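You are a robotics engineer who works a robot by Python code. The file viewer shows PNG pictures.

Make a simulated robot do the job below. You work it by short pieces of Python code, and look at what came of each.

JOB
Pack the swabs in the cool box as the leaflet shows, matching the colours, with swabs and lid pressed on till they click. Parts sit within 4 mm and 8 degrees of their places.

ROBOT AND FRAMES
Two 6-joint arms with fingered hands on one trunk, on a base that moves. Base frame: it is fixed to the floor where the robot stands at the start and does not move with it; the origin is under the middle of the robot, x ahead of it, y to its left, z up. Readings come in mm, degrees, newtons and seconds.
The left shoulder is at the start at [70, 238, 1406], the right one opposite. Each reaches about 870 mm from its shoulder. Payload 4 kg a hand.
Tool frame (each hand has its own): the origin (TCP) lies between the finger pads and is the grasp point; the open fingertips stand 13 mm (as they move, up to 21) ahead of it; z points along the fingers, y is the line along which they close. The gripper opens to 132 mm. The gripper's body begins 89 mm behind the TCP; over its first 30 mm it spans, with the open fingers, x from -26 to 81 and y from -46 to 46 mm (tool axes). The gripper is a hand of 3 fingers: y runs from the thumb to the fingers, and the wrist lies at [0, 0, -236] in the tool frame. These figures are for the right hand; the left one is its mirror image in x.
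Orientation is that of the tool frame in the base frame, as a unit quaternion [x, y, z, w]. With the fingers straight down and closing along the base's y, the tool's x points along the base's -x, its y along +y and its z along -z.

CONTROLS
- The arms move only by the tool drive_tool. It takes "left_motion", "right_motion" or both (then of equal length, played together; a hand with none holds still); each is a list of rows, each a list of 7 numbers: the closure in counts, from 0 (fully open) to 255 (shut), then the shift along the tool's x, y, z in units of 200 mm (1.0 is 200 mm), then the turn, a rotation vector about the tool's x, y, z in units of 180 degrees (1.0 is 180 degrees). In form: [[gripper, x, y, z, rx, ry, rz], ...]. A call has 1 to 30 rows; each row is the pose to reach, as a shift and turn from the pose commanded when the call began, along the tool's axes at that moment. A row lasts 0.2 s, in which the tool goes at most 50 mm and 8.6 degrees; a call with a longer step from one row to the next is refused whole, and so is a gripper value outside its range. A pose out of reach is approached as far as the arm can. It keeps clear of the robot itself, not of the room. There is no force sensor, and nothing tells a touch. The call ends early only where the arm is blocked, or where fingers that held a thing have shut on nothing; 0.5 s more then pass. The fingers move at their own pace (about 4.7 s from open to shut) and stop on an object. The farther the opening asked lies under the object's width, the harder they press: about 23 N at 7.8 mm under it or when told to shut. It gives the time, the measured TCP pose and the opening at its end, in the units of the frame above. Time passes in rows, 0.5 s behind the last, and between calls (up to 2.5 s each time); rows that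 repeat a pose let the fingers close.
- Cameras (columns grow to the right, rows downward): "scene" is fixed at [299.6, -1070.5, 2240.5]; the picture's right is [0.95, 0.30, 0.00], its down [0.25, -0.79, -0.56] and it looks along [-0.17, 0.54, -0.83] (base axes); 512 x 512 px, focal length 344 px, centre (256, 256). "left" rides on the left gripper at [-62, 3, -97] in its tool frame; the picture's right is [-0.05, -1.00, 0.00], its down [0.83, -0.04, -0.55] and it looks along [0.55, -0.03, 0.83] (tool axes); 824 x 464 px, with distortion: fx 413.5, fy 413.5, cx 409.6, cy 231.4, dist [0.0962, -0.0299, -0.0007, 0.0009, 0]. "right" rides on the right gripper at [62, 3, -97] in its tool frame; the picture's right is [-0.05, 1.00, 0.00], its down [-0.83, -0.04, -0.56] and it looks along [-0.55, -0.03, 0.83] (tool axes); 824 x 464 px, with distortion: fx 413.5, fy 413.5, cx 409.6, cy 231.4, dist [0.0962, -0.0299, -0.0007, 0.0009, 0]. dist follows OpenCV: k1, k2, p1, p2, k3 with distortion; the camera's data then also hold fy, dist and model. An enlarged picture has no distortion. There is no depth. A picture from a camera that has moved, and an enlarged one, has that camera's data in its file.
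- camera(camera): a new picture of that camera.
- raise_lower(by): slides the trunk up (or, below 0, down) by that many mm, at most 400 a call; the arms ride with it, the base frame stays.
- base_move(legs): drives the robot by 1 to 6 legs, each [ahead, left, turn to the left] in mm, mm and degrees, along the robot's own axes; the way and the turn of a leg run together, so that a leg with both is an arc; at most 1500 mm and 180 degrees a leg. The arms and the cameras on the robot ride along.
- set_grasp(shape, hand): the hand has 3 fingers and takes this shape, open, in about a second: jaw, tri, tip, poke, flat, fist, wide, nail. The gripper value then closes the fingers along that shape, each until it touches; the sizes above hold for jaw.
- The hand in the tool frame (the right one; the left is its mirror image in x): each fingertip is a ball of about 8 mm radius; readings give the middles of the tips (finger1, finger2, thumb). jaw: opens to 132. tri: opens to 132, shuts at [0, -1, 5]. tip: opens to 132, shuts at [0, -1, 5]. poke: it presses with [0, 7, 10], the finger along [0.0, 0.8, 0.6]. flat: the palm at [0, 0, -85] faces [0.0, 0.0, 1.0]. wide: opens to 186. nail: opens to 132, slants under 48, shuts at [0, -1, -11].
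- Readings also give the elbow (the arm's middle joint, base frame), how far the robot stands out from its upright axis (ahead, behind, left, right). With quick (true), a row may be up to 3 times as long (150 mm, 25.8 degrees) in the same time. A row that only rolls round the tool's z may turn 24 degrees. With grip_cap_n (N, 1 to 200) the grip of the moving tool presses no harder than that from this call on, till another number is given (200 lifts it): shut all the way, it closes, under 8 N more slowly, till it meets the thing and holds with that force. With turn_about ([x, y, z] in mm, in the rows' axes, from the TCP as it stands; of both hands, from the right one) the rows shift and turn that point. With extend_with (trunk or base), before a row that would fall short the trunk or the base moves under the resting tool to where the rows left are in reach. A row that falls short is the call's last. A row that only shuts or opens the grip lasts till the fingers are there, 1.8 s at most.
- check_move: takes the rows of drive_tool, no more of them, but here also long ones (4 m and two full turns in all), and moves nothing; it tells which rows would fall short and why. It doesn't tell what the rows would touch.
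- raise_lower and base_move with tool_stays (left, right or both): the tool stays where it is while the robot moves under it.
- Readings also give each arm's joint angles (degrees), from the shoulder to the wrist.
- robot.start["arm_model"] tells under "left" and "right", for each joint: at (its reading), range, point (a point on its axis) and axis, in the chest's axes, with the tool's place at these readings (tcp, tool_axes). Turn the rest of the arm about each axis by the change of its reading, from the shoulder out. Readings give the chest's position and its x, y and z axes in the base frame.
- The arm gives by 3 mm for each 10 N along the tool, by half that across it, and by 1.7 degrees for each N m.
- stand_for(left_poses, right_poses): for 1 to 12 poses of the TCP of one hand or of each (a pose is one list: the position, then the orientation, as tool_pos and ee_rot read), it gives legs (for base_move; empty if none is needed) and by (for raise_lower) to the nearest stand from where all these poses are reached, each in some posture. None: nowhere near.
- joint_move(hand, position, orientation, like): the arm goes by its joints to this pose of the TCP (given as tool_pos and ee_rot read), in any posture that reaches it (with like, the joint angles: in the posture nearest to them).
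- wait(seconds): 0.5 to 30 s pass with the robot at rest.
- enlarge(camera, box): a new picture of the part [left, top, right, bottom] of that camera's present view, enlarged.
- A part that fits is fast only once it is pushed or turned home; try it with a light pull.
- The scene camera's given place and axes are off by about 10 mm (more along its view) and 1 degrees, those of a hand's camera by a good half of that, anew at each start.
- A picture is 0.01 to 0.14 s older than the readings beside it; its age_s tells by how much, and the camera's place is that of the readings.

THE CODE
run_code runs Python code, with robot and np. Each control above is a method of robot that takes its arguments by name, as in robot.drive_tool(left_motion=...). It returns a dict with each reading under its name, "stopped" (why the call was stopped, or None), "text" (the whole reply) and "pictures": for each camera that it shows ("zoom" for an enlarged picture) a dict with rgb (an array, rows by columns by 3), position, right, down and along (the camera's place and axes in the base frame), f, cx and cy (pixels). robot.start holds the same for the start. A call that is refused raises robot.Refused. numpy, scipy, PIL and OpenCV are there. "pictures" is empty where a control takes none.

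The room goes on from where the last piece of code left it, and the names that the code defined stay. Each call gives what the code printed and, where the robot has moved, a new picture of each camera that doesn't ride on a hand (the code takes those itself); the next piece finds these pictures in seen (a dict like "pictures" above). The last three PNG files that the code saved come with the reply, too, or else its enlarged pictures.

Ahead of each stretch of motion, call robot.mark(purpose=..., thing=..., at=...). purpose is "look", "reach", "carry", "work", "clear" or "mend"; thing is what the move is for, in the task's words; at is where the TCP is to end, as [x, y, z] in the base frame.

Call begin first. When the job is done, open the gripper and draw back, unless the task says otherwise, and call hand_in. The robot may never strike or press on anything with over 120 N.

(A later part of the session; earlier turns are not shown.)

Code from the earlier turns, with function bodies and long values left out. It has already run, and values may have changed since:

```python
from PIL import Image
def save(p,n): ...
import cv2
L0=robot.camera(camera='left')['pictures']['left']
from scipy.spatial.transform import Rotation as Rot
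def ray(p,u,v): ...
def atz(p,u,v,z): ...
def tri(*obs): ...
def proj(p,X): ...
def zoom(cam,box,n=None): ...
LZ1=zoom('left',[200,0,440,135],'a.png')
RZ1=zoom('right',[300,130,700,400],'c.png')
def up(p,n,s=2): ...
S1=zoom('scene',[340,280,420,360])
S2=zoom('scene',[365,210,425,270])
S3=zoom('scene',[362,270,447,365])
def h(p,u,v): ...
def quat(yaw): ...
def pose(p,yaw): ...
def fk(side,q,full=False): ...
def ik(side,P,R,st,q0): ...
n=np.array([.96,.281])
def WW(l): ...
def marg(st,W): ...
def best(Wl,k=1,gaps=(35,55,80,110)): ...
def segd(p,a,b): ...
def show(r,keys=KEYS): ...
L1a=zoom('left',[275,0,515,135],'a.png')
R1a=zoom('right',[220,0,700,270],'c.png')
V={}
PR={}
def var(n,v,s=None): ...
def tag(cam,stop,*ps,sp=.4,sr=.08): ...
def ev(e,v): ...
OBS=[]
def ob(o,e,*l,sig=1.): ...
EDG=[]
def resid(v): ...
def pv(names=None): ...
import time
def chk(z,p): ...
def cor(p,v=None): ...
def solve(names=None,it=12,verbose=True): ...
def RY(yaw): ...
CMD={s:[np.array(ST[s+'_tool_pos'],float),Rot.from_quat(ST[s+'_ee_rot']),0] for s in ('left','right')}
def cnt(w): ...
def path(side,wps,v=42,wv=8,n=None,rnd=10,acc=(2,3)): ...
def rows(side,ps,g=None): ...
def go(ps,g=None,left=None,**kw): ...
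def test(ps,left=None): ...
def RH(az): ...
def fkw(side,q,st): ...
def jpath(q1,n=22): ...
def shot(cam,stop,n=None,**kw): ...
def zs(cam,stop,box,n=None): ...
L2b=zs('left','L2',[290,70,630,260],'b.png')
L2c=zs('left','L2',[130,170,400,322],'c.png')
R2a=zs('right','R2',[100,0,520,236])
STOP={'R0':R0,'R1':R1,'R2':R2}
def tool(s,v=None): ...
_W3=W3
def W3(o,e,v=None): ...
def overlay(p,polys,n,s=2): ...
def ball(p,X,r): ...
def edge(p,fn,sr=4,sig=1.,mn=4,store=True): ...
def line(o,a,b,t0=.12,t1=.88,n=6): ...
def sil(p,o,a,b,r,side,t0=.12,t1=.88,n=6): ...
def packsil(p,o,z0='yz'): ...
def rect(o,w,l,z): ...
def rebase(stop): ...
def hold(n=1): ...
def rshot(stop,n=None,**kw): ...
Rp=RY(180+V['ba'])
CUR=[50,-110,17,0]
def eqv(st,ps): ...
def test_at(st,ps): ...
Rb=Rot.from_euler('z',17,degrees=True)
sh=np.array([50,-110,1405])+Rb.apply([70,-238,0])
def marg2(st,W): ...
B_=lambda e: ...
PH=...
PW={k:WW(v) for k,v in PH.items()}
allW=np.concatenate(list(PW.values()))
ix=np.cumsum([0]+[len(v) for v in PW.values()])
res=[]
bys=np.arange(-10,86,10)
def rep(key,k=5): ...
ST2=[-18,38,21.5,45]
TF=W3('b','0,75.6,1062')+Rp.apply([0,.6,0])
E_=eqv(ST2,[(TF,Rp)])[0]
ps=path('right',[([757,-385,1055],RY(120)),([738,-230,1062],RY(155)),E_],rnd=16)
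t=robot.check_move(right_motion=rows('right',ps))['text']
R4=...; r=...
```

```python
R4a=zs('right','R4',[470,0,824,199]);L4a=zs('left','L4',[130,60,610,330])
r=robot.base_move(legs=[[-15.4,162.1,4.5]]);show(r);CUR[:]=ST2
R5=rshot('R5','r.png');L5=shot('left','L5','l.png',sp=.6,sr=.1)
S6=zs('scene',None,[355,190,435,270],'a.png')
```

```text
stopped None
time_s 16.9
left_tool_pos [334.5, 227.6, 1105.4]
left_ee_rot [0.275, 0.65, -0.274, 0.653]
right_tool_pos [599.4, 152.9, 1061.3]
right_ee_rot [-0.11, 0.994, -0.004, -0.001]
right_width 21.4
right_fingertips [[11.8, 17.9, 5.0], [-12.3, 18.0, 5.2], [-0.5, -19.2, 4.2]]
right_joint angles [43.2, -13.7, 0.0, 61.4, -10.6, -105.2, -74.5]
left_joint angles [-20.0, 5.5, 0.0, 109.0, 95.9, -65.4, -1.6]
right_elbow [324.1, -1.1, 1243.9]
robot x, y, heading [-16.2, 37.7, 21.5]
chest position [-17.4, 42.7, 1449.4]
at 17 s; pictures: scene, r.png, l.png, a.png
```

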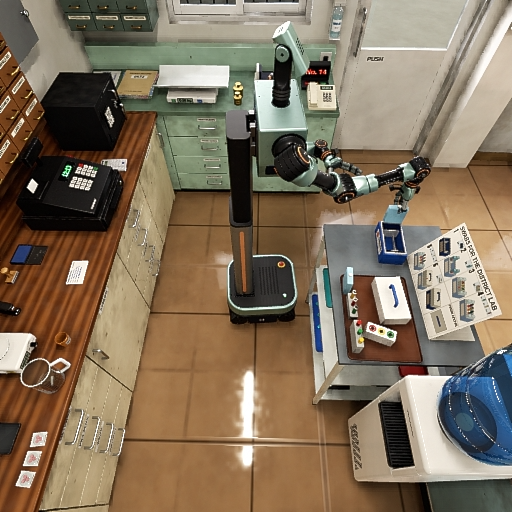

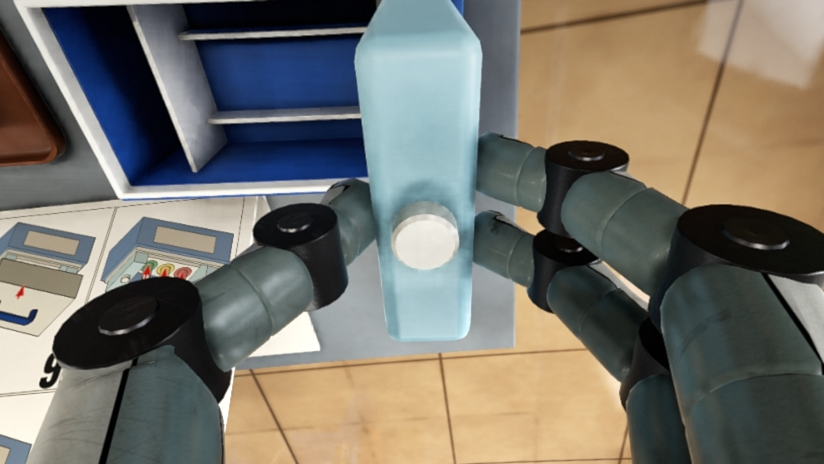

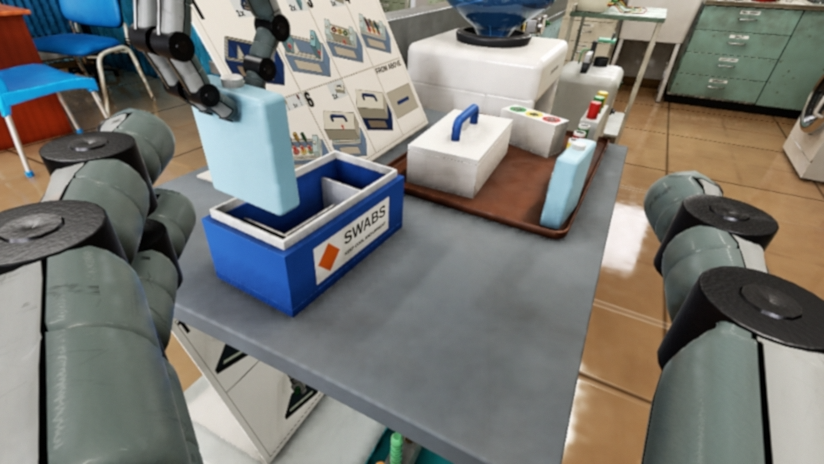

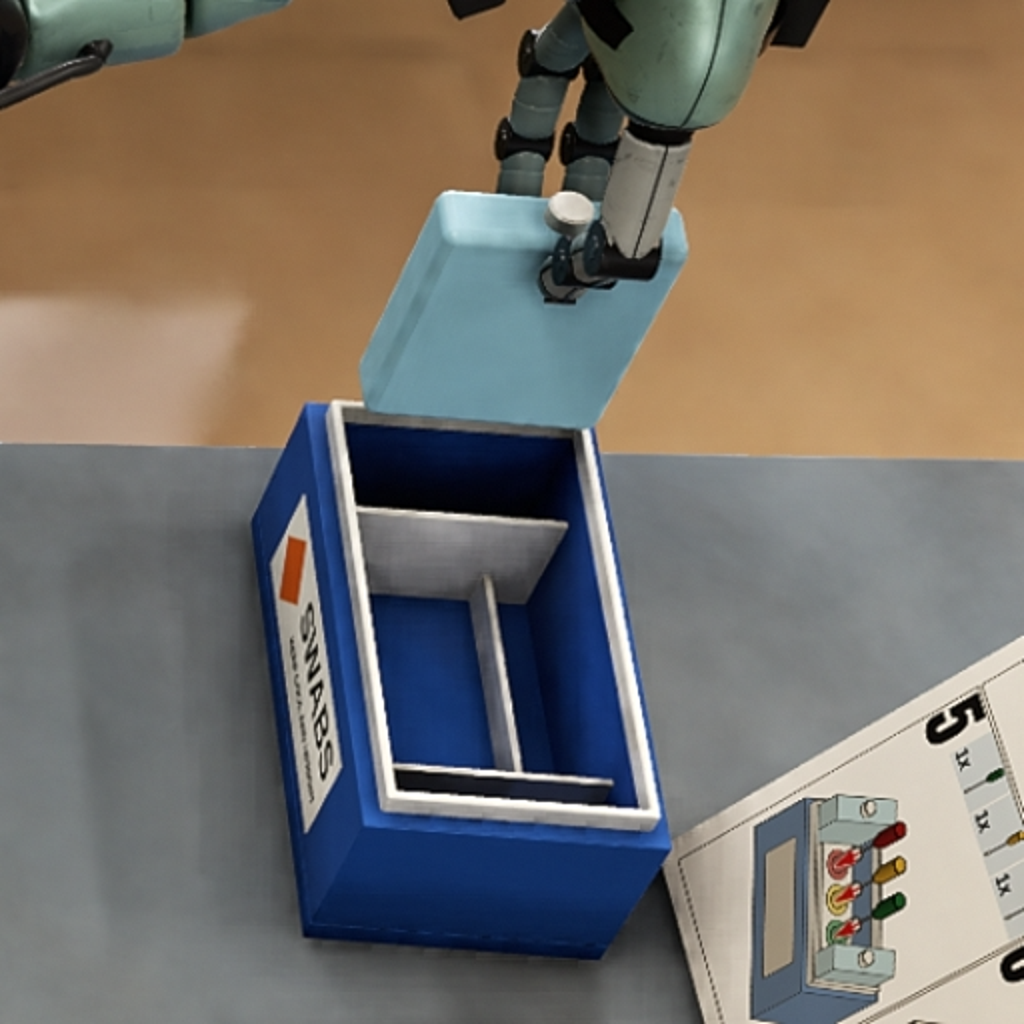

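```python
L5a=zs('left','L5',[150,135,490,327]);L5b=zs('left','L5',[120,60,440,240]);L5c=zs('left','L5',[385,85,645,231],'c.png');R5a=zs('right','R5',[10,0,500,276])
def W3(o,e,v=None):
    v=v or V
    if o in STOP:
        p,R=tool(o,v);return p+R@np.array(ev(e,v))
    if o+'_z' in v:
        p,R=frame(o,v);return p+R@np.array(ev(e,v))
    return _W3(o,e,v)
def frame(o,v=None):
    v=v or V;a=np.radians(v[o+'a']);c,s=np.cos(a),np.sin(a)
    return np.array([v[o+'x'],v[o+'y'],v.get(o+'_z',0)]),np.array([[c,-s,0],[s,c,0],[0,0,1]])@cv2.Rodrigues(np.radians([v.get(o+'_u',0),v.get(o+'_w',0),0.]))[0]
def body(o,p,a):
    for k_,v_ in zip(('x','y','_z','a','_u','_w'),(*p,a,0,0)): var(o+k_,v_)
    return [o+k_ for k_ in ('x','y','_z','a','_u','_w')]
def loc(o,X):
    p,R=frame(o);return (np.array(X)-p)@R
for k_,v_ in dict(rw2=49,rl2=94,dt=1.2,gt=1.2).items():var(k_,v_)
V['il']=89.6;V['iw']=44.6
def boxocc():
    v=V;L=[]
    for s in(1,-1):
        for w0,w1,l0,l1,z0,z1 in [(v['iw'],v['sw'],-v['sl'],v['sl'],v['tz'],v['sz']),(v['iw'],v['rw'],-v['rl'],v['rl'],v['sz']-1,v['rz']),(v['gw']-v['gt'],v['gw']+v['gt'],-v['dl'],v['dl'],v['fz'],v['gz'])]: L.append(('b',[min(s*w0,s*w1),l0,z0],[max(s*w0,s*w1),l1,z1]))
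        for l0,l1,w,z0,z1 in [(v['il'],v['sl'],v['sw'],v['tz'],v['sz']),(v['il'],v['rl'],v['rw'],v['sz']-1,v['rz']),(v['dl']-v['dt'],v['dl']+v['dt'],v['iw'],v['fz'],v['dz'])]: L.append(('b',[-w,min(s*l0,s*l1),z0],[w,max(s*l0,s*l1),z1]))
    return L
def fingocc(stop,tips):
    p,R=tool(stop);out=[]
    for t in tips:
        sg=np.sign(t[1]);w=abs(t[1]);pts=np.array([t,[t[0],sg*(w+(16-.2*w)),-15],[t[0],sg*(38+.45*w),-48],[t[0],sg*32,-95]])
        for a,b in zip(pts[:-1],pts[1:]): out+=[(p+R@x,12) for x in np.linspace(a,b,5)]
    return out+[(p+R@[0,0,-z],45) for z in(130,170,210)]
def visible(p,X,occ,sph=()):
    C=cor(p)['position'];ok=np.ones(len(X),bool)
    for o,lo,hi in occ:
        a=loc(o,C);b=loc(o,X);d=b-a;lo=np.array(lo)+.45;hi=np.array(hi)-.45
        t0=(lo-a)/d;t1=(hi-a)/d;tn=np.minimum(t0,t1).max(1);tf=np.maximum(t0,t1).min(1);ok&=~((tn<tf)&(tn<1)&(tf>0))
    for c,r in sph:
        d=X-C;t=np.clip(((c-C)@d.T)/(d*d).sum(1),0,1);ok&=np.linalg.norm(C+d*t[:,None]-c,axis=1)>r
    if p['cam']=='left':
        q=dict(p);q.update(f=413.5,fy=413.5,cx=409.6,cy=231.4,dist=L0['dist']);uv=proj(cor(q),X);ok&=~((uv[:,0]<203)&(uv[:,1]>105))&~((uv[:,0]>638)&(uv[:,1]>165))
    return ok
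def addedges(p,fns,occ,sph=(),**kw):
    out=[]
    for f in fns:
        ok=np.where(visible(p,f(V),occ,sph))[0]
        if len(ok)>=2:
            E=edge(p,lambda v,f=f,ok=ok:f(v)[ok],**kw)
            if E: out.append(E)
    return out
def boxedges(p):
    C=loc('b',cor(p)['position']);F=[];LN=lambda a,b:F.append(line('b',a,b,.08,.92,7))
    for s in(1,-1):
        for e in ((('rw2','sz'),('iw','rz')) if s*C[0]>V['rw'] else (('rw','rz'),('iw','sz'),('sw','sz'))): LN(f'{s}*{e[0]},-il,{e[1]}',f'{s}*{e[0]},il,{e[1]}')
        for e in ((('rl2','sz'),('il','rz')) if s*C[1]>V['rl'] else (('rl','rz'),('il','sz'),('sl','sz'))): LN(f'-iw,{s}*{e[0]},{e[1]}',f'iw,{s}*{e[0]},{e[1]}')
        k=-1 if C[1]>s*V['dl'] else 1;LN(f'-iw,{s}*dl+{k}*dt,dz',f'iw,{s}*dl+{k}*dt,dz')
        k=-1 if C[0]>s*V['gw'] else 1;LN(f'{s}*gw+{k}*gt,-dl,gz',f'{s}*gw+{k}*gt,dl,gz')
        for t in(1,-1):
            if (s*C[0]>V['sw'])!=(t*C[1]>V['sl']): LN(f'{s}*sw,{t}*sl,fz',f'{s}*sw,{t}*sl,sz')
    return F
def cubedges(p,o,w,l,z0,z1):
    C=loc(o,cor(p)['position']);F=[];LN=lambda a,b:F.append(line(o,a,b,.1,.9,5));Wv,Lv=ev(w,V),ev(l,V)
    for s in(1,-1):
        z=z0 if s*C[0]>Wv else z1;LN(f'{s}*{w},-{l},{z}',f'{s}*{w},{l},{z}')
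        z=z0 if s*C[1]>Lv else z1;LN(f'-{w},{s}*{l},{z}',f'{w},{s}*{l},{z}')
        for t in(1,-1):
            if (s*C[0]>Wv)!=(t*C[1]>Lv): LN(f'{s}*{w},{t}*{l},{z0}',f'{s}*{w},{t}*{l},{z1}')
    return F
def drawE(p,n,s=2):
    im=cv2.resize(p['rgb'],None,fx=s,fy=s,interpolation=cv2.INTER_CUBIC);c=cor(p)
    for q,fn,uv,nr,sg in EDG:
        if q is p:
            m=proj(c,fn(V))
            for a,b,nn in zip(m,uv,nr): cv2.circle(im,tuple((((a+.5)*s-.5)*16).round().astype(int)),28,(0,255,0) if abs((a-b)@nn)<1.2 else (255,0,0),-1,cv2.LINE_AA,4)
    Image.fromarray(im).save(n)
pk=lambda o,z0,m=2:(o,[-13-m,-43.3-m,z0-m],[13+m,43.3+m,z0+105])
tp,tR=tool('R5');HB=body('HB',tp-tR@[0,.6,0],102.8);tp4,tR4=tool('R4');H4=body('H4',tp4-tR4@[0,.6,0],98.3)
OBS[:]=[o for o in OBS if not (o[0]=='b' and o[1]=='-rw,-rl,sz')]
EDG0=list(EDG)
lidocc=[('l',[-54.6,-99.6,865],[54.6,99.6,926]),('l',[-8,-50,926],[8,50,968])]
rackocc=[('k',[-21.7,-57.7,865],[21.7,57.7,924.7])];holdocc=[('t',[-15.7,-55.6,865],[15.7,55.6,900.5]),('t',[-10,-46,900],[10,46,950]),('s',[-13.7,-55.7,865],[13.7,55.7,940.5]),('s',[-10,-46,940],[10,46,968])]
def allE(sr):
    EDG[:]=EDG0
    for p,oc,sp_ in [(LZ1,[],[]),(L1a,[],[]),(L2c,[],[]),(S2,[],[]),(L4a,[pk('H4',-92)],[]),(L5a,[pk('HB',-92)],[]),(L5b,[pk('HB',-92)],[]),(S6,[pk('HB',-92)],[]),(R4a,[pk('H4',-92)],fingocc('R4',R4['tips'])),(R5a,[pk('HB',-92)],fingocc('R5',R5['tips']))]:
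        addedges(p,boxedges(p),boxocc()+oc,sp_,sr=sr,sig=1.2)
    oc=lidocc+rackocc+holdocc+[pk('A',865)]
    for p in (L5c,L4a,L2b,S1,S3,R1a,RZ1,R2a):
        addedges(p,cubedges(p,'l','lw','ll','yz','lz')+cubedges(p,'k','kw','kl','yz','kz'),oc,sr=sr,sig=1.2,mn=8)
    addedges(L5c,packsil(L5c,'A'),[],sr=sr,sig=1.2);addedges(L4a,packsil(L4a,'A'),[],sr=sr,sig=1.2)
    for p in (L5b,S6,R5): addedges(p,packsil(p,'HB','-92'),[],fingocc('R5',R5['tips']),sr=sr,sig=1.2)
t0=time.time()
allE(7);solve(it=4,verbose=False);allE(4);solve(it=4);print(time.time()-t0);pv()
drawE(L5b,'a.png');drawE(R5a,'b.png');drawE(S6,'c.png')
```

```text
it 3 rms 1.0 mad 0.23
it 3 rms 0.62 mad 0.21
out k kw,kl,kz L0 (633, 111) [-2.93 -0.55]
out k -kw,kl,yz None (146.25, 362.25) [-2.72 -0.81]
out b rw,rl,rz L0 (53, 3) [-2.8  -0.83]
out b sw,-sl,sz L1 (754, 46) [0.87 2.7 ]
out b gw,dl-1.5,gz L1 (225, 66) [-2.51 -1.31]
out b -sw,-sl,sz L2 (517, 177) [-2.36 -3.24]
20.853402376174927
scenet0=6.43±1.70, scener0=-0.18±0.05, scenet1=-4.59±1.72, scener1=-0.28±0.06, scenet2=-12.71±1.82, scener2=-0.30±0.05, leftt0=-2.29±0.63, leftr0=-0.14±0.05, leftt1=6.38±0.39, leftr1=0.07±0.05, leftt2=-0.30±0.83, leftr2=0.30±0.05, rightt0=-3.33±0.53, rightr0=0.18±0.07, rightt1=2.31±0.50, rightr1=-0.37±0.07, rightt2=6.86±0.55, rightr2=-0.14±0.06, L0t0=0.28±0.32, L0r0=-0.06±0.05, L0t1=-0.06±0.36, L0r1=0.12±0.05, L0t2=0.36±0.29, L0r2=-0.01±0.05, L1t0=0.48±0.33, L1r0=-0.05±0.05, L1t1=0.30±0.35, L1r1=-0.07±0.05, L1t2=0.49±0.28, L1r2=0.00±0.05, R0t0=0.02±0.34, R0r0=0.11±0.06, R0t1=-0.33±0.33, R0r1=-0.03±0.06, R0t2=-0.15±0.34, R0r2=0.00±0.06, R1t0=-0.34±0.33, R1r0=0.03±0.06, R1t1=0.38±0.32, R1r1=-0.03±0.06, R1t2=0.67±0.29, R1r2=0.07±0.05, bx=618.98±0.38, by=76.11±0.64, ba=12.74±0.05, rw=48.39±0.09, rl=93.40±0.14, iw=44.97±0.08, il=89.95±0.12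, rz=945.15±0.48, sw=54.59±0.08, sl=99.60±0.13, sz=936.42±0.47, tz=860.67±0.57, dl=60.57±0.09, dz=920.43±0.50, gw=24.40±0.06, gz=888.12±0.53, kx=625.21±0.36, ky=-410.71±0.42, ka=85.95±0.08, kw=21.97±0.07, kl=57.86±0.09, kz=924.81±0.50, kp=35.95±0.14, lx=651.60±0.36, ly=-238.47±0.45, la=18.85±0.06, lw=54.82±0.10, ll=99.87±0.15, lz=926.63±0.50, yz=865.44±0.49, tx=498.79±0.35, ty=-313.81±0.47, ta=15.03±0.12, tw=15.74±0.15, tl=55.65±0.13, thz=900.65±0.57, sx=536.19±0.37, sy=-453.59±0.45, sa=14.98±0.16, shw=13.76±0.14, shl=55.73±0.16, shz=940.47±0.63, tgX=508.02±0.34, tgY=-348.35±0.47, tgZ=948.50±0.59, trX=498.53±0.34, trY=-313.59±0.48, trZ=948.72±0.57, tyyX=489.19±0.35, tyyY=-278.89±0.51, tyyZ=948.87±0.62, crX=526.65±0.38, crY=-418.92±0.47, crZ=965.92±0.61, cgX=535.85±0.41, cgY=-453.64±0.47, cgZ=966.41±0.66, cyX=545.20±0.42, cyY=-488.16±0.48, cyZ=966.22±0.66, pAX=457.56±100.00, pAY=-212.50±100.00, pAZ=970.28±100.00, pBX=758.82±100.00, pBY=-414.17±100.00, pBZ=970.70±100.00, scenef=0.00±0.00, leftf=0.00±0.00, rightf=0.00±0.00, R2t0=0.22±0.36, R2r0=0.01±0.08, R2t1=0.19±0.37, R2r1=-0.01±0.07, R2t2=-0.20±0.35, R2r2=-0.01±0.07, L2t0=-0.21±0.30, L2r0=0.02±0.05, L2t1=0.24±0.32, L2r1=-0.01±0.05, L2t2=-0.43±0.29, L2r2=0.03±0.05, fz=870.10±0.61, Bx=759.09±0.45, By=-414.16±0.43, Ba=19.42±0.14, Ax=457.06±0.31, Ay=-211.95±0.49, Aa=9.54±0.12, pw=12.91±0.06, pl=43.40±0.10, ph=99.19±0.19, pr=4.36±0.22, pc=105.06±0.28, R3t0=0.00±0.60, R3r0=0.00±0.10, R3t1=0.00±0.60, R3r1=0.00±0.10, R3t2=0.00±0.60, R3r2=0.00±0.10, R4t0=0.25±0.38, R4r0=0.01±0.08, R4t1=-0.14±0.41, R4r1=0.00±0.08, R4t2=-0.07±0.48, R4r2=0.04±0.07, L4t0=-0.33±0.42, L4r0=0.09±0.06, L4t1=-0.50±0.41, L4r1=-0.05±0.06, L4t2=0.27±0.37, L4r2=-0.02±0.06, R5t0=-0.10±0.46, R5r0=-0.24±0.08, R5t1=-0.36±0.41, R5r1=0.09±0.07, R5t2=-0.56±0.40, R5r2=-0.15±0.08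, L5t0=-0.93±0.40, L5r0=0.04±0.05, L5t1=-0.48±0.39, L5r1=-0.01±0.05, L5t2=-1.23±0.36, L5r2=-0.00±0.05, rw2=48.32±0.12, rl2=93.47±0.15, dt=1.51±0.09, gt=1.55±0.10, HBx=599.27±0.45, HBy=152.79±0.72, HB_z=1060.68±0.52, HBa=102.84±0.22, HB_u=0.60±0.26, HB_w=0.46±0.23, H4x=674.41±100.00, H4y=-46.64±100.00, H4_z=1060.92±100.00, H4a=98.30±100.00, H4_u=0.00±100.00, H4_w=0.00±100.00
at 17 s; pictures: a.png, b.png, c.png
```

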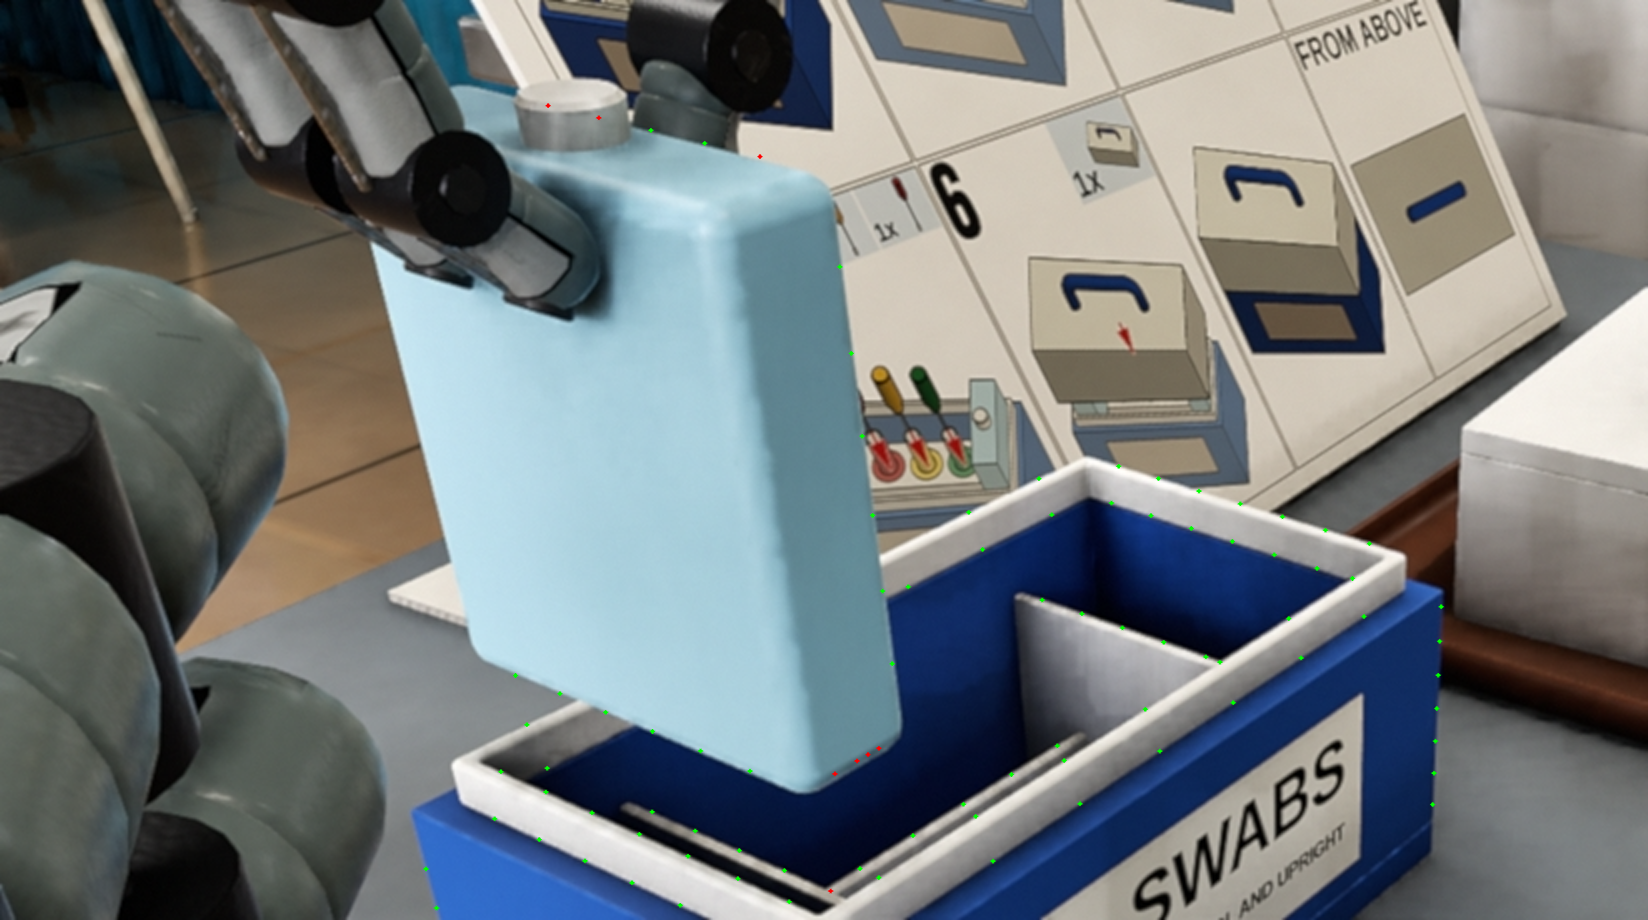

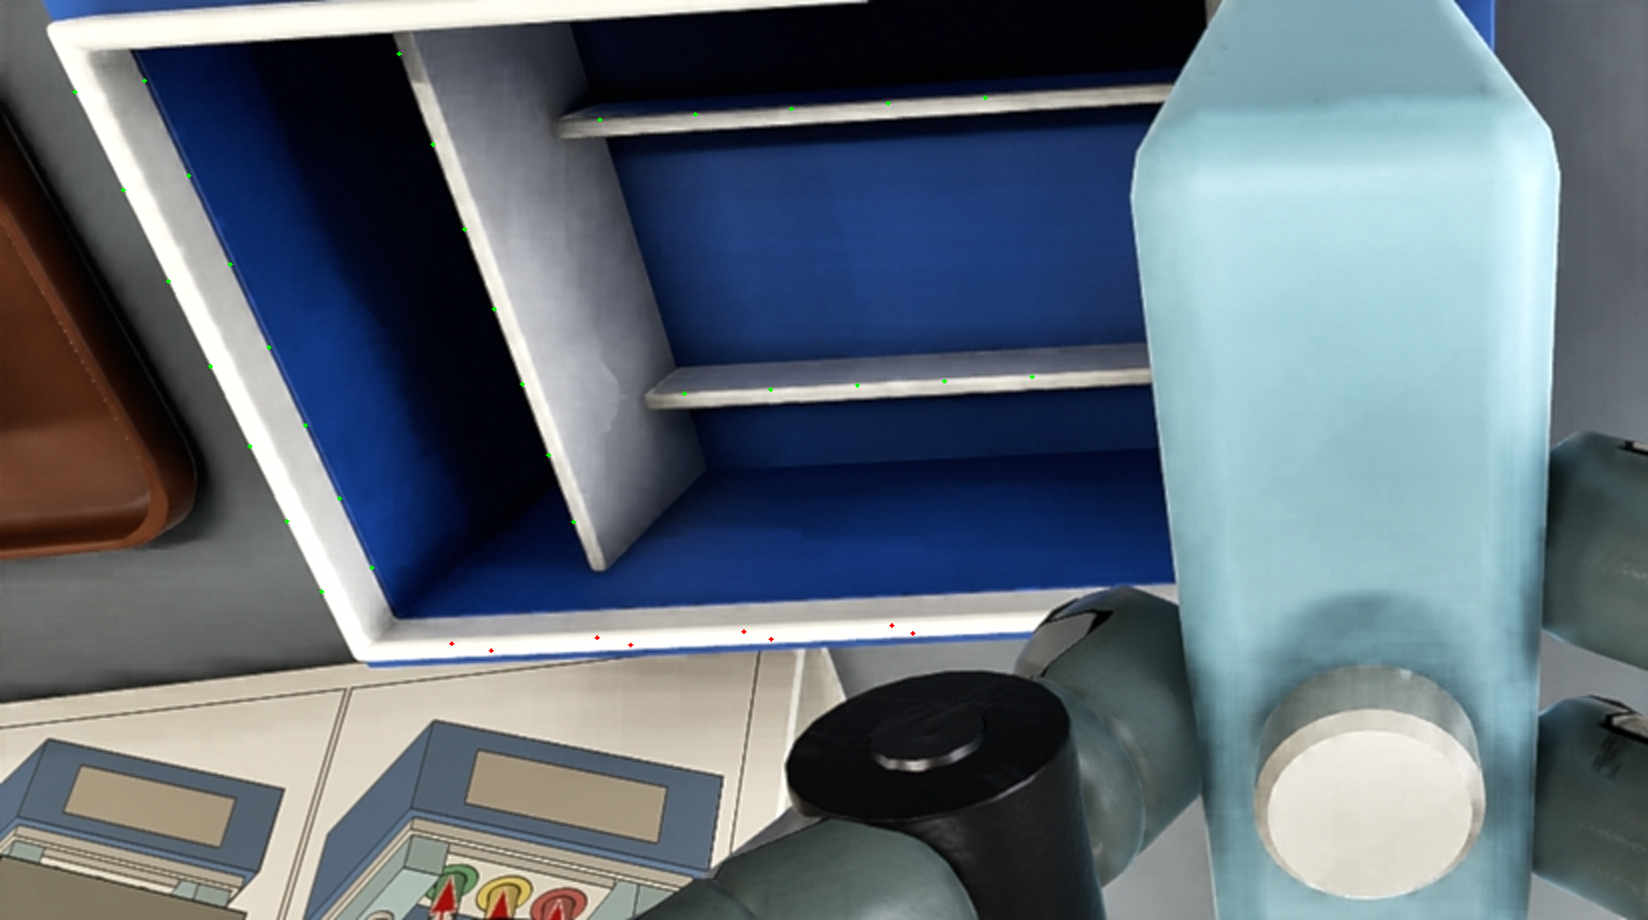

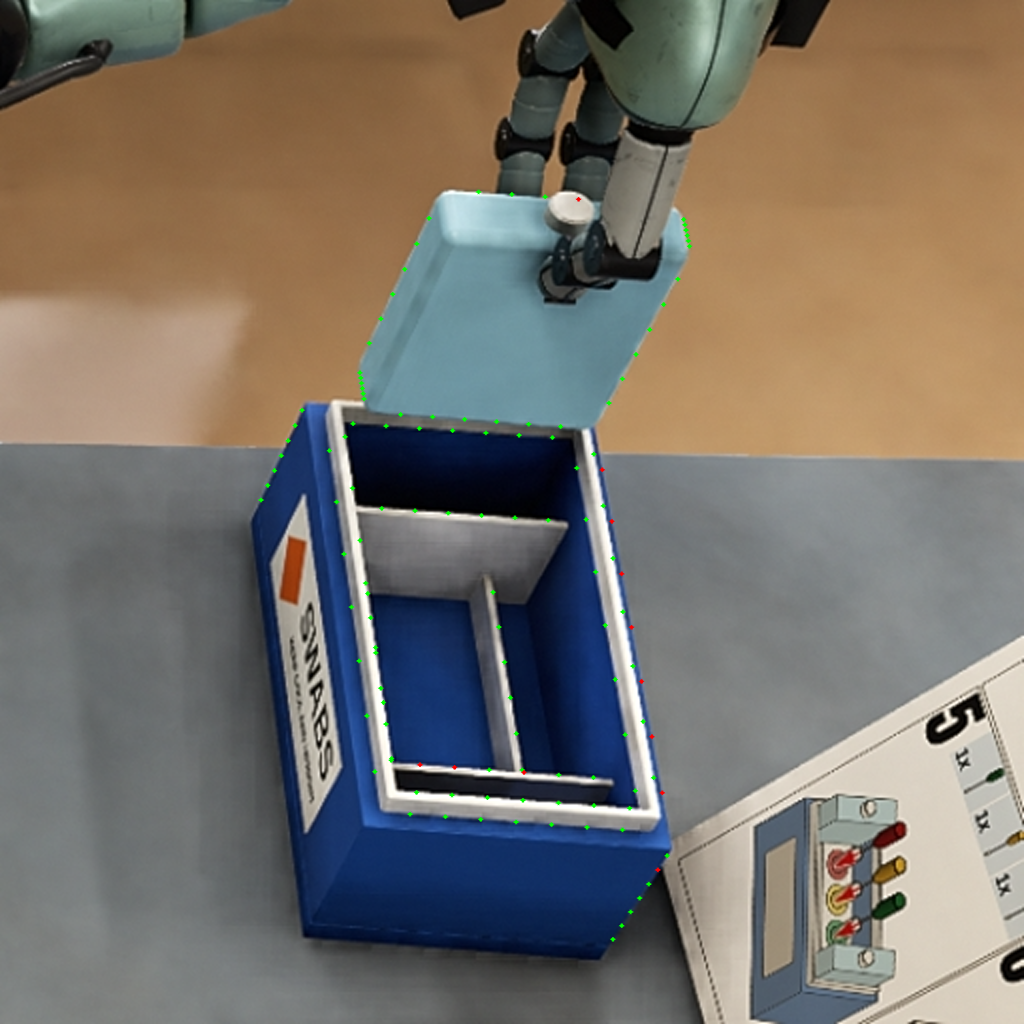

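```python
for k_ in ['pAX','pAY','pAZ','pBX','pBY','pBZ']: V.pop(k_)
for e,uv in [('-rw,-rl,rz',(23,13)),('rw,-rl,rz',(179,330.5)),('iw,-il,sz',(198,308)),('iw,-dl,dz',(299.7,285.5)),('gw,-dl+1.5,gz',(323,200)),('-gw,-dl+1.5,gz',(278,63)),('iw,-dl+1.5,fz',(353,234))]: ob('b',e,(R5a,*uv))
EDG[:]=[E for E in EDG if E[0] is not R5a and E[0] is not R4a]
solve(it=3,verbose=False);allE(4);solve(it=4);pv('bx by ba rw rl iw il rz sw sl sz dl dz gw gz fz HBx HBy HB_z HBa HB_u HB_w '+' '.join(f'{s}{k}{i}' for s in('right','R4','R5','L5') for k in 'tr' for i in range(3)))
drawE(R4a,'a.png');drawE(R5a,'b.png');drawE(R5,'c.png')
print('pack in box',[loc('b',W3('HB',e)) for e in ('0,0,0','0,0,-92','0,43,-92','0,-43,-92')])
tp,tR=tool('R5');print(tp,tR.round(4).tolist(),(frame('HB')[0]-tp)@tR,(frame('HB')[1].T@tR).round(4).tolist())
```

```text
it 2 rms 0.61 mad 0.2
it 3 rms 0.6 mad 0.19
out k kw,kl,kz L0 (633, 111) [-2.98 -0.59]
out k -kw,kl,yz None (146.25, 362.25) [-2.82 -0.87]
out b rw,rl,rz L0 (53, 3) [-2.82 -0.9 ]
out b sw,-sl,sz L1 (754, 46) [0.93 2.79]
out b -sw,-sl,sz L2 (517, 177) [-2.4  -3.13]
bx=619.21±0.38, by=76.34±0.64, ba=12.73±0.05, rw=48.41±0.09, rl=93.36±0.13, iw=45.00±0.07, il=89.97±0.12, rz=945.39±0.48, sw=54.57±0.08, sl=99.62±0.13, sz=936.57±0.47, dl=60.57±0.09, dz=920.62±0.50, gw=24.41±0.06, gz=888.16±0.52, fz=870.41±0.59, HBx=598.69±0.44, HBy=152.88±0.71, HB_z=1060.50±0.51, HBa=102.33±0.19, HB_u=0.47±0.24, HB_w=0.71±0.20, rightt0=-2.93±0.53, rightt1=2.82±0.50, rightt2=6.57±0.54, rightr0=0.29±0.07, rightr1=-0.43±0.07, rightr2=-0.09±0.06, R4t0=0.21±0.38, R4t1=-0.09±0.40, R4t2=0.14±0.48, R4r0=-0.04±0.08, R4r1=0.01±0.08, R4r2=0.01±0.07, R5t0=0.07±0.45, R5t1=-0.59±0.41, R5t2=-0.97±0.38, R5r0=0.00±0.07, R5r1=-0.02±0.07, R5r2=0.01±0.07, L5t0=-1.03±0.40, L5t1=-0.59±0.39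, L5t2=-1.22±0.36, L5r0=0.03±0.05, L5r1=-0.01±0.05, L5r2=-0.01±0.05
pack in box [array([  -3.16,   79.18, 1060.5 ]), array([ -3.93,  78.05, 968.51]), array([-46.93,  78.35, 968.87]), array([ 39.07,  77.75, 968.15])]
[ 598.25  153.   1061.27] [[-0.9765, -0.2154, 0.001], [-0.2154, 0.9764, -0.0075], [0.0007, -0.0074, -0.9999]] [-0.4  -0.21  0.77] [[-0.0019, 0.9999, 0.0049], [1.0, 0.0019, -0.0077], [-0.0076, 0.0049, -0.9999]]
at 17 s; pictures: a.png, b.png, c.png
```

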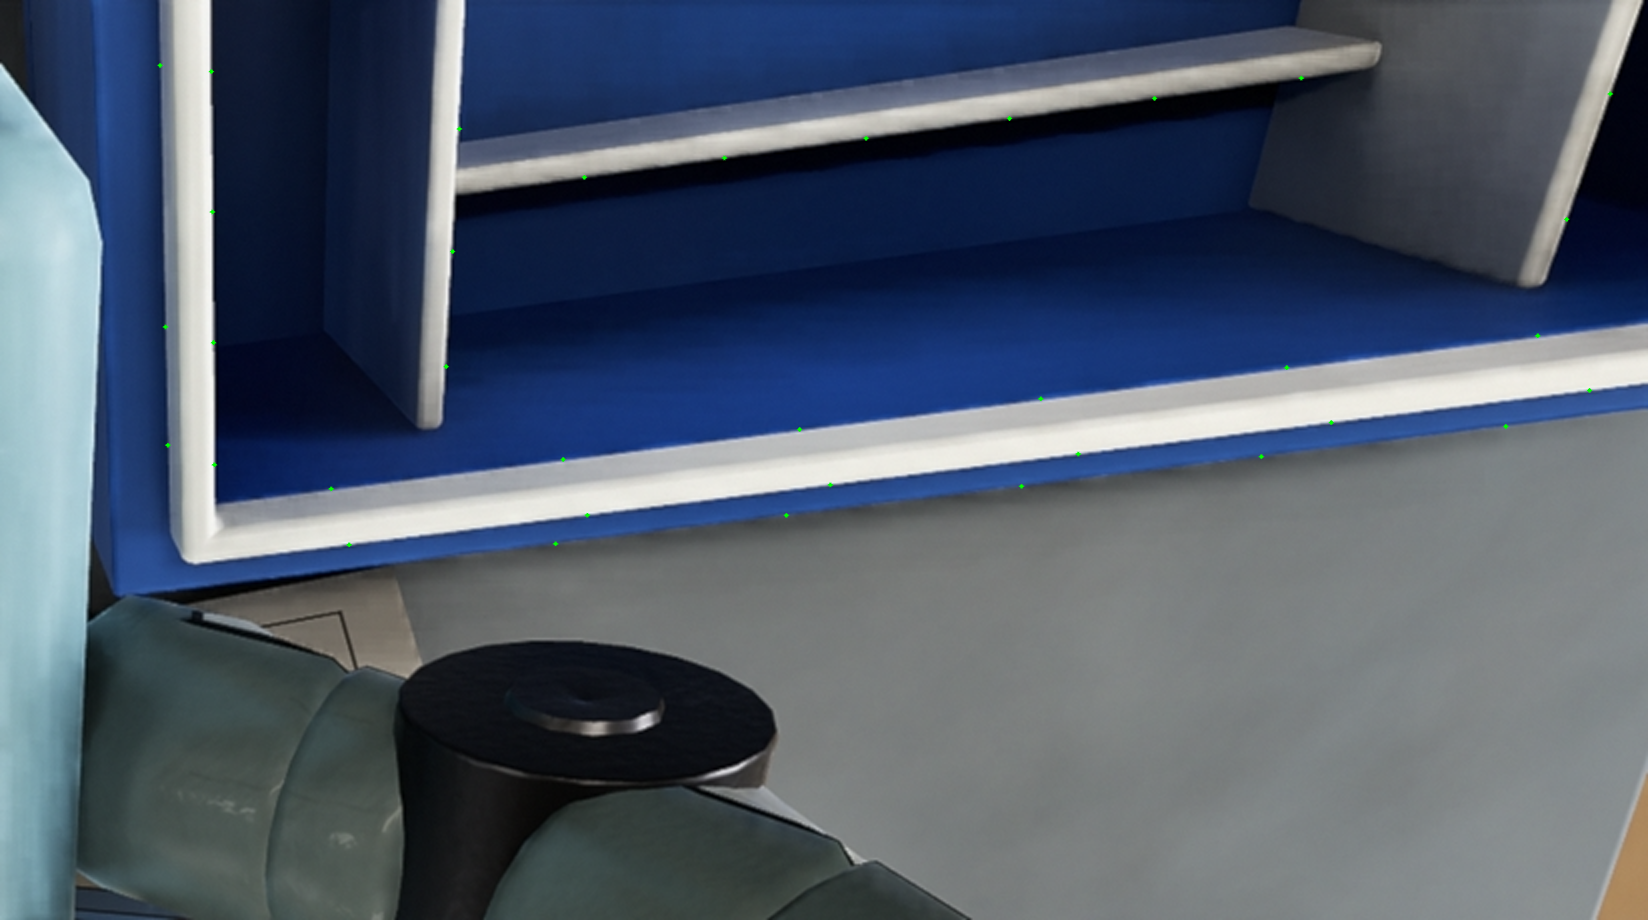

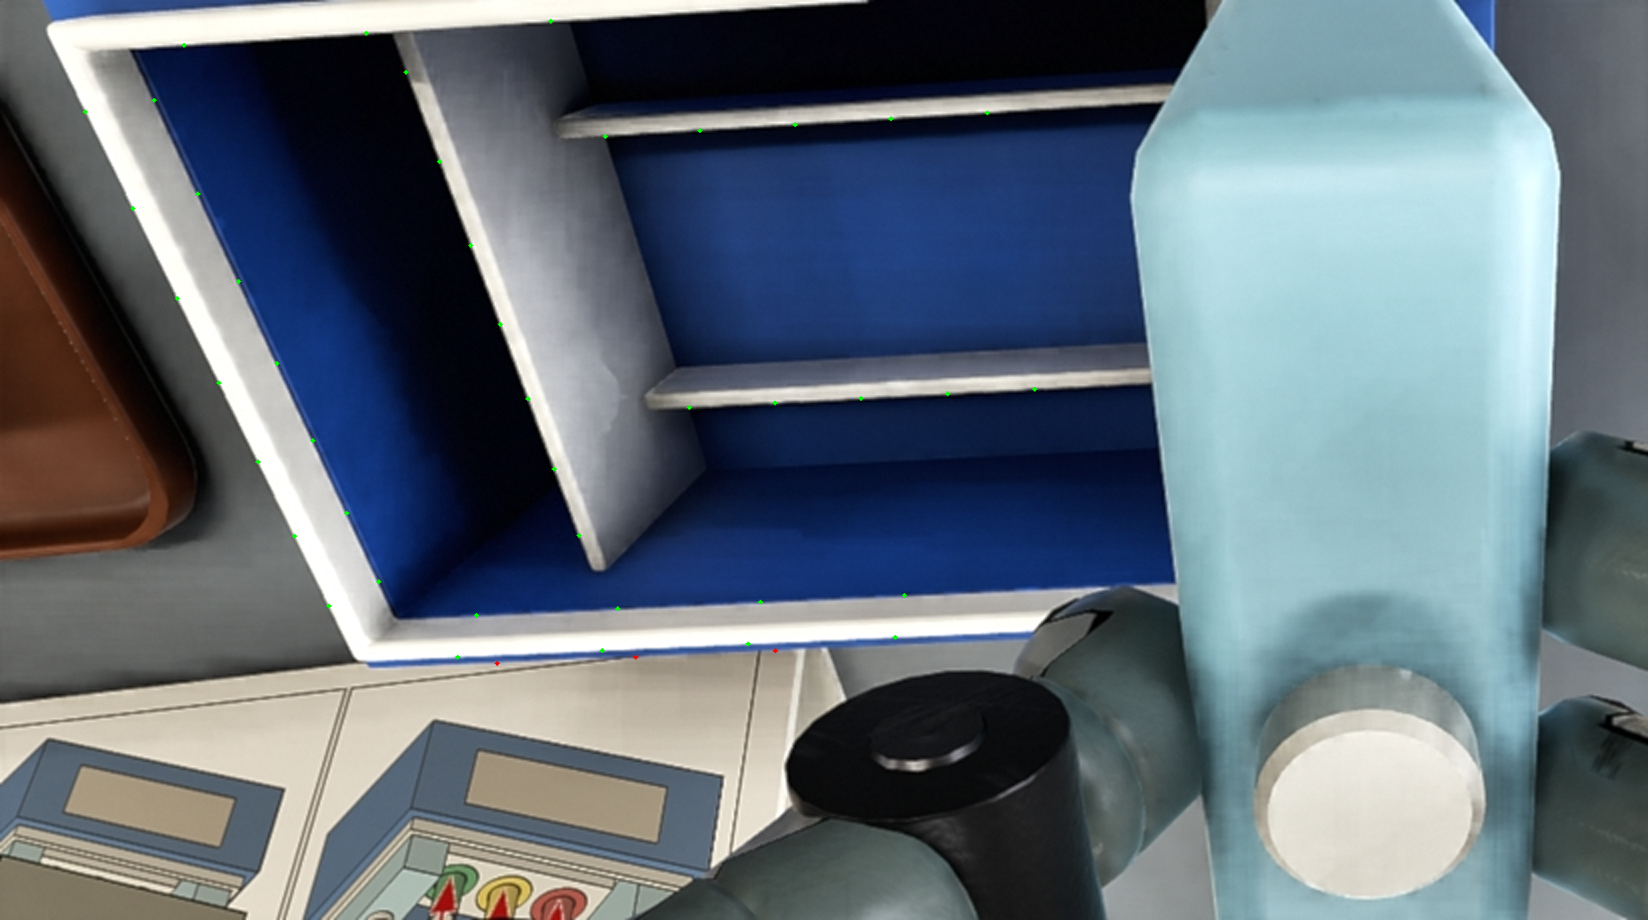

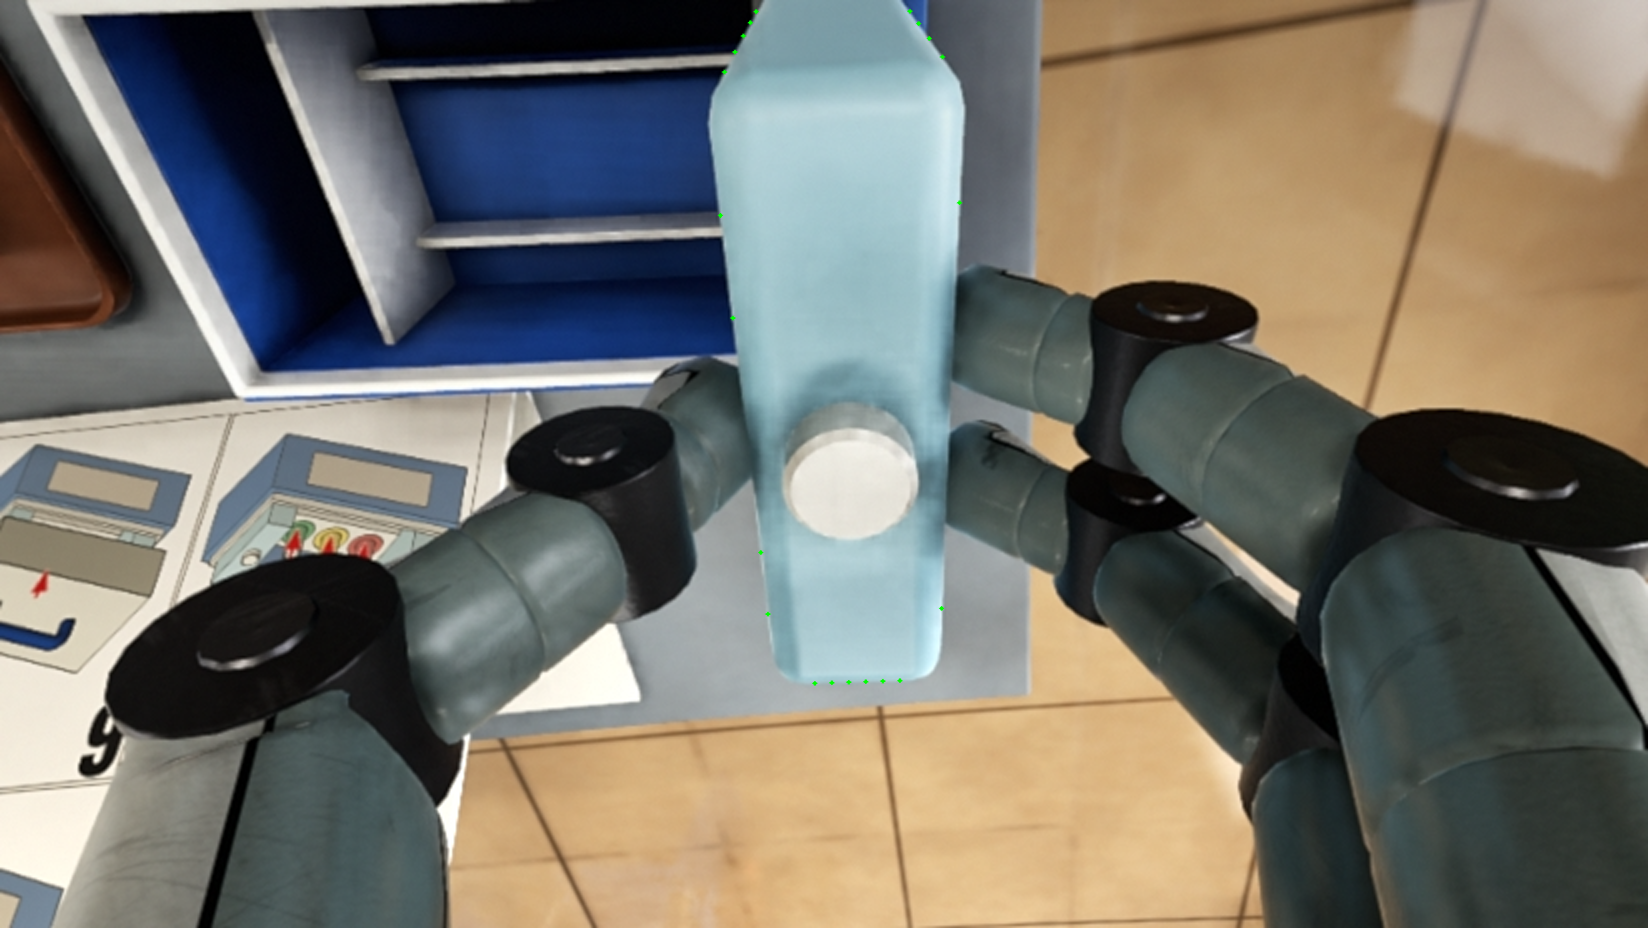

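```python
EDG_ALL=list(EDG);OBS_ALL=list(OBS);PR_ALL=PR
def fit(names,mk,srs=(7,4,3),pts=()):
    global PR
    OBS[:]=list(pts);PR={k:PR_ALL[k] for k in names if k in PR_ALL} or {'scenef':PR_ALL['scenef']}
    try:
        for sr in srs:
            EDG.clear();mk(sr);solve(names,it=5,verbose=False)
    finally: PR=PR_ALL
def sn(s): return [f'{s}{k}{i}' for k in 'tr' for i in range(3)]
def toolfor(o,stop,p,yaw):
    tp,tR=tool(stop);op,oR=frame(o);D=Rot.from_euler('z',yaw,degrees=True)*Rot.from_matrix(oR).inv()
    return np.array(p)+D.apply(tp-op),D*Rot.from_matrix(tR)
rebase('R5')
T,RT=toolfor('HB','R5',W3('b','0,76,1041'),V['ba']+90)
robot.mark(purpose='carry',thing='far cool pack',at=[T[0],T[1],963])
r=go(path('right',[(T,RT)],v=10,acc=(1,2)))
def packcheck(stop,o,yl,z,box,lbox,sbox,z0='-92',occ=[]):
    Rf=rshot(stop);Ra=zs('right',stop,box);Lb=zs('left','L5',lbox);Sz=zs('scene',None,sbox)
    nm=body(o,W3('b',f'0,{yl},{z}'),V['ba']+90)
    def mk(sr):
        fo=fingocc(stop,Rf['tips'])
        addedges(Ra,boxedges(Ra),boxocc()+[pk(o,float(z0))]+occ,fo,sr=sr,sig=1.2)
        for p in (Lb,Sz,Rf): addedges(p,packsil(p,o,z0),boxocc()+occ,fo,sr=sr,sig=1.2)
    fit(nm+sn(stop),mk);pv(' '.join(nm+sn(stop)))
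    print('pack in box',[loc('b',W3(o,e)) for e in ('0,0,0',f'0,0,{z0}',f'0,43,{z0}',f'0,-43,{z0}')],'tool-cmd',tool(stop)[0]-CMD['right'][0])
    drawE(Ra,'a.png',1);drawE(Lb,'b.png',1);drawE(Sz,'c.png')
packcheck('R6','HB',76,1041,[0,0,500,282],[120,80,440,260],[355,190,435,270])
```

```text
rebase [-78.06 200.18  -0.73] [-0.43 -0.04  4.12] reading-BA [ 1.15 -0.1   0.03]
t 18.6 n 4 stopped None | cmd [ 602.03  150.59 1041.76] meas-cmd [ 2.57  1.41 -0.56] rot err [-0.08 -0.18  0.26] | w 21.4 [[11.8, 17.9, 5.0], [-12.3, 18.0, 5.2], [-0.5, -19.2, 4.2]] 
   q [  42.2  -12.9    0.    59.9   -9.7 -101.7  -75.1] chest [ -15.3   41.1 1450.4]
it 4 rms 1.76 mad 0.37
it 2 rms 1.0 mad 0.3
it 2 rms 0.57 mad 0.31
HBx=603.35±0.23, HBy=150.35±0.21, HB_z=1040.24±0.15, HBa=103.25±0.19, HB_u=-0.41±0.25, HB_w=-0.66±0.20, R6t0=-0.24±0.29, R6t1=0.05±0.25, R6t2=-0.21±0.25, R6r0=0.05±0.07, R6r1=-0.19±0.06, R6r2=0.02±0.06
pack in box [array([   0.84,   75.68, 1040.24]), array([  1.49,  76.75, 948.25]), array([-41.51,  76.36, 947.94]), array([ 44.49,  77.13, 948.56])] tool-cmd [ 1.02 -0.23 -0.62]
at 19 s; pictures: scene, a.png, b.png, c.png
```

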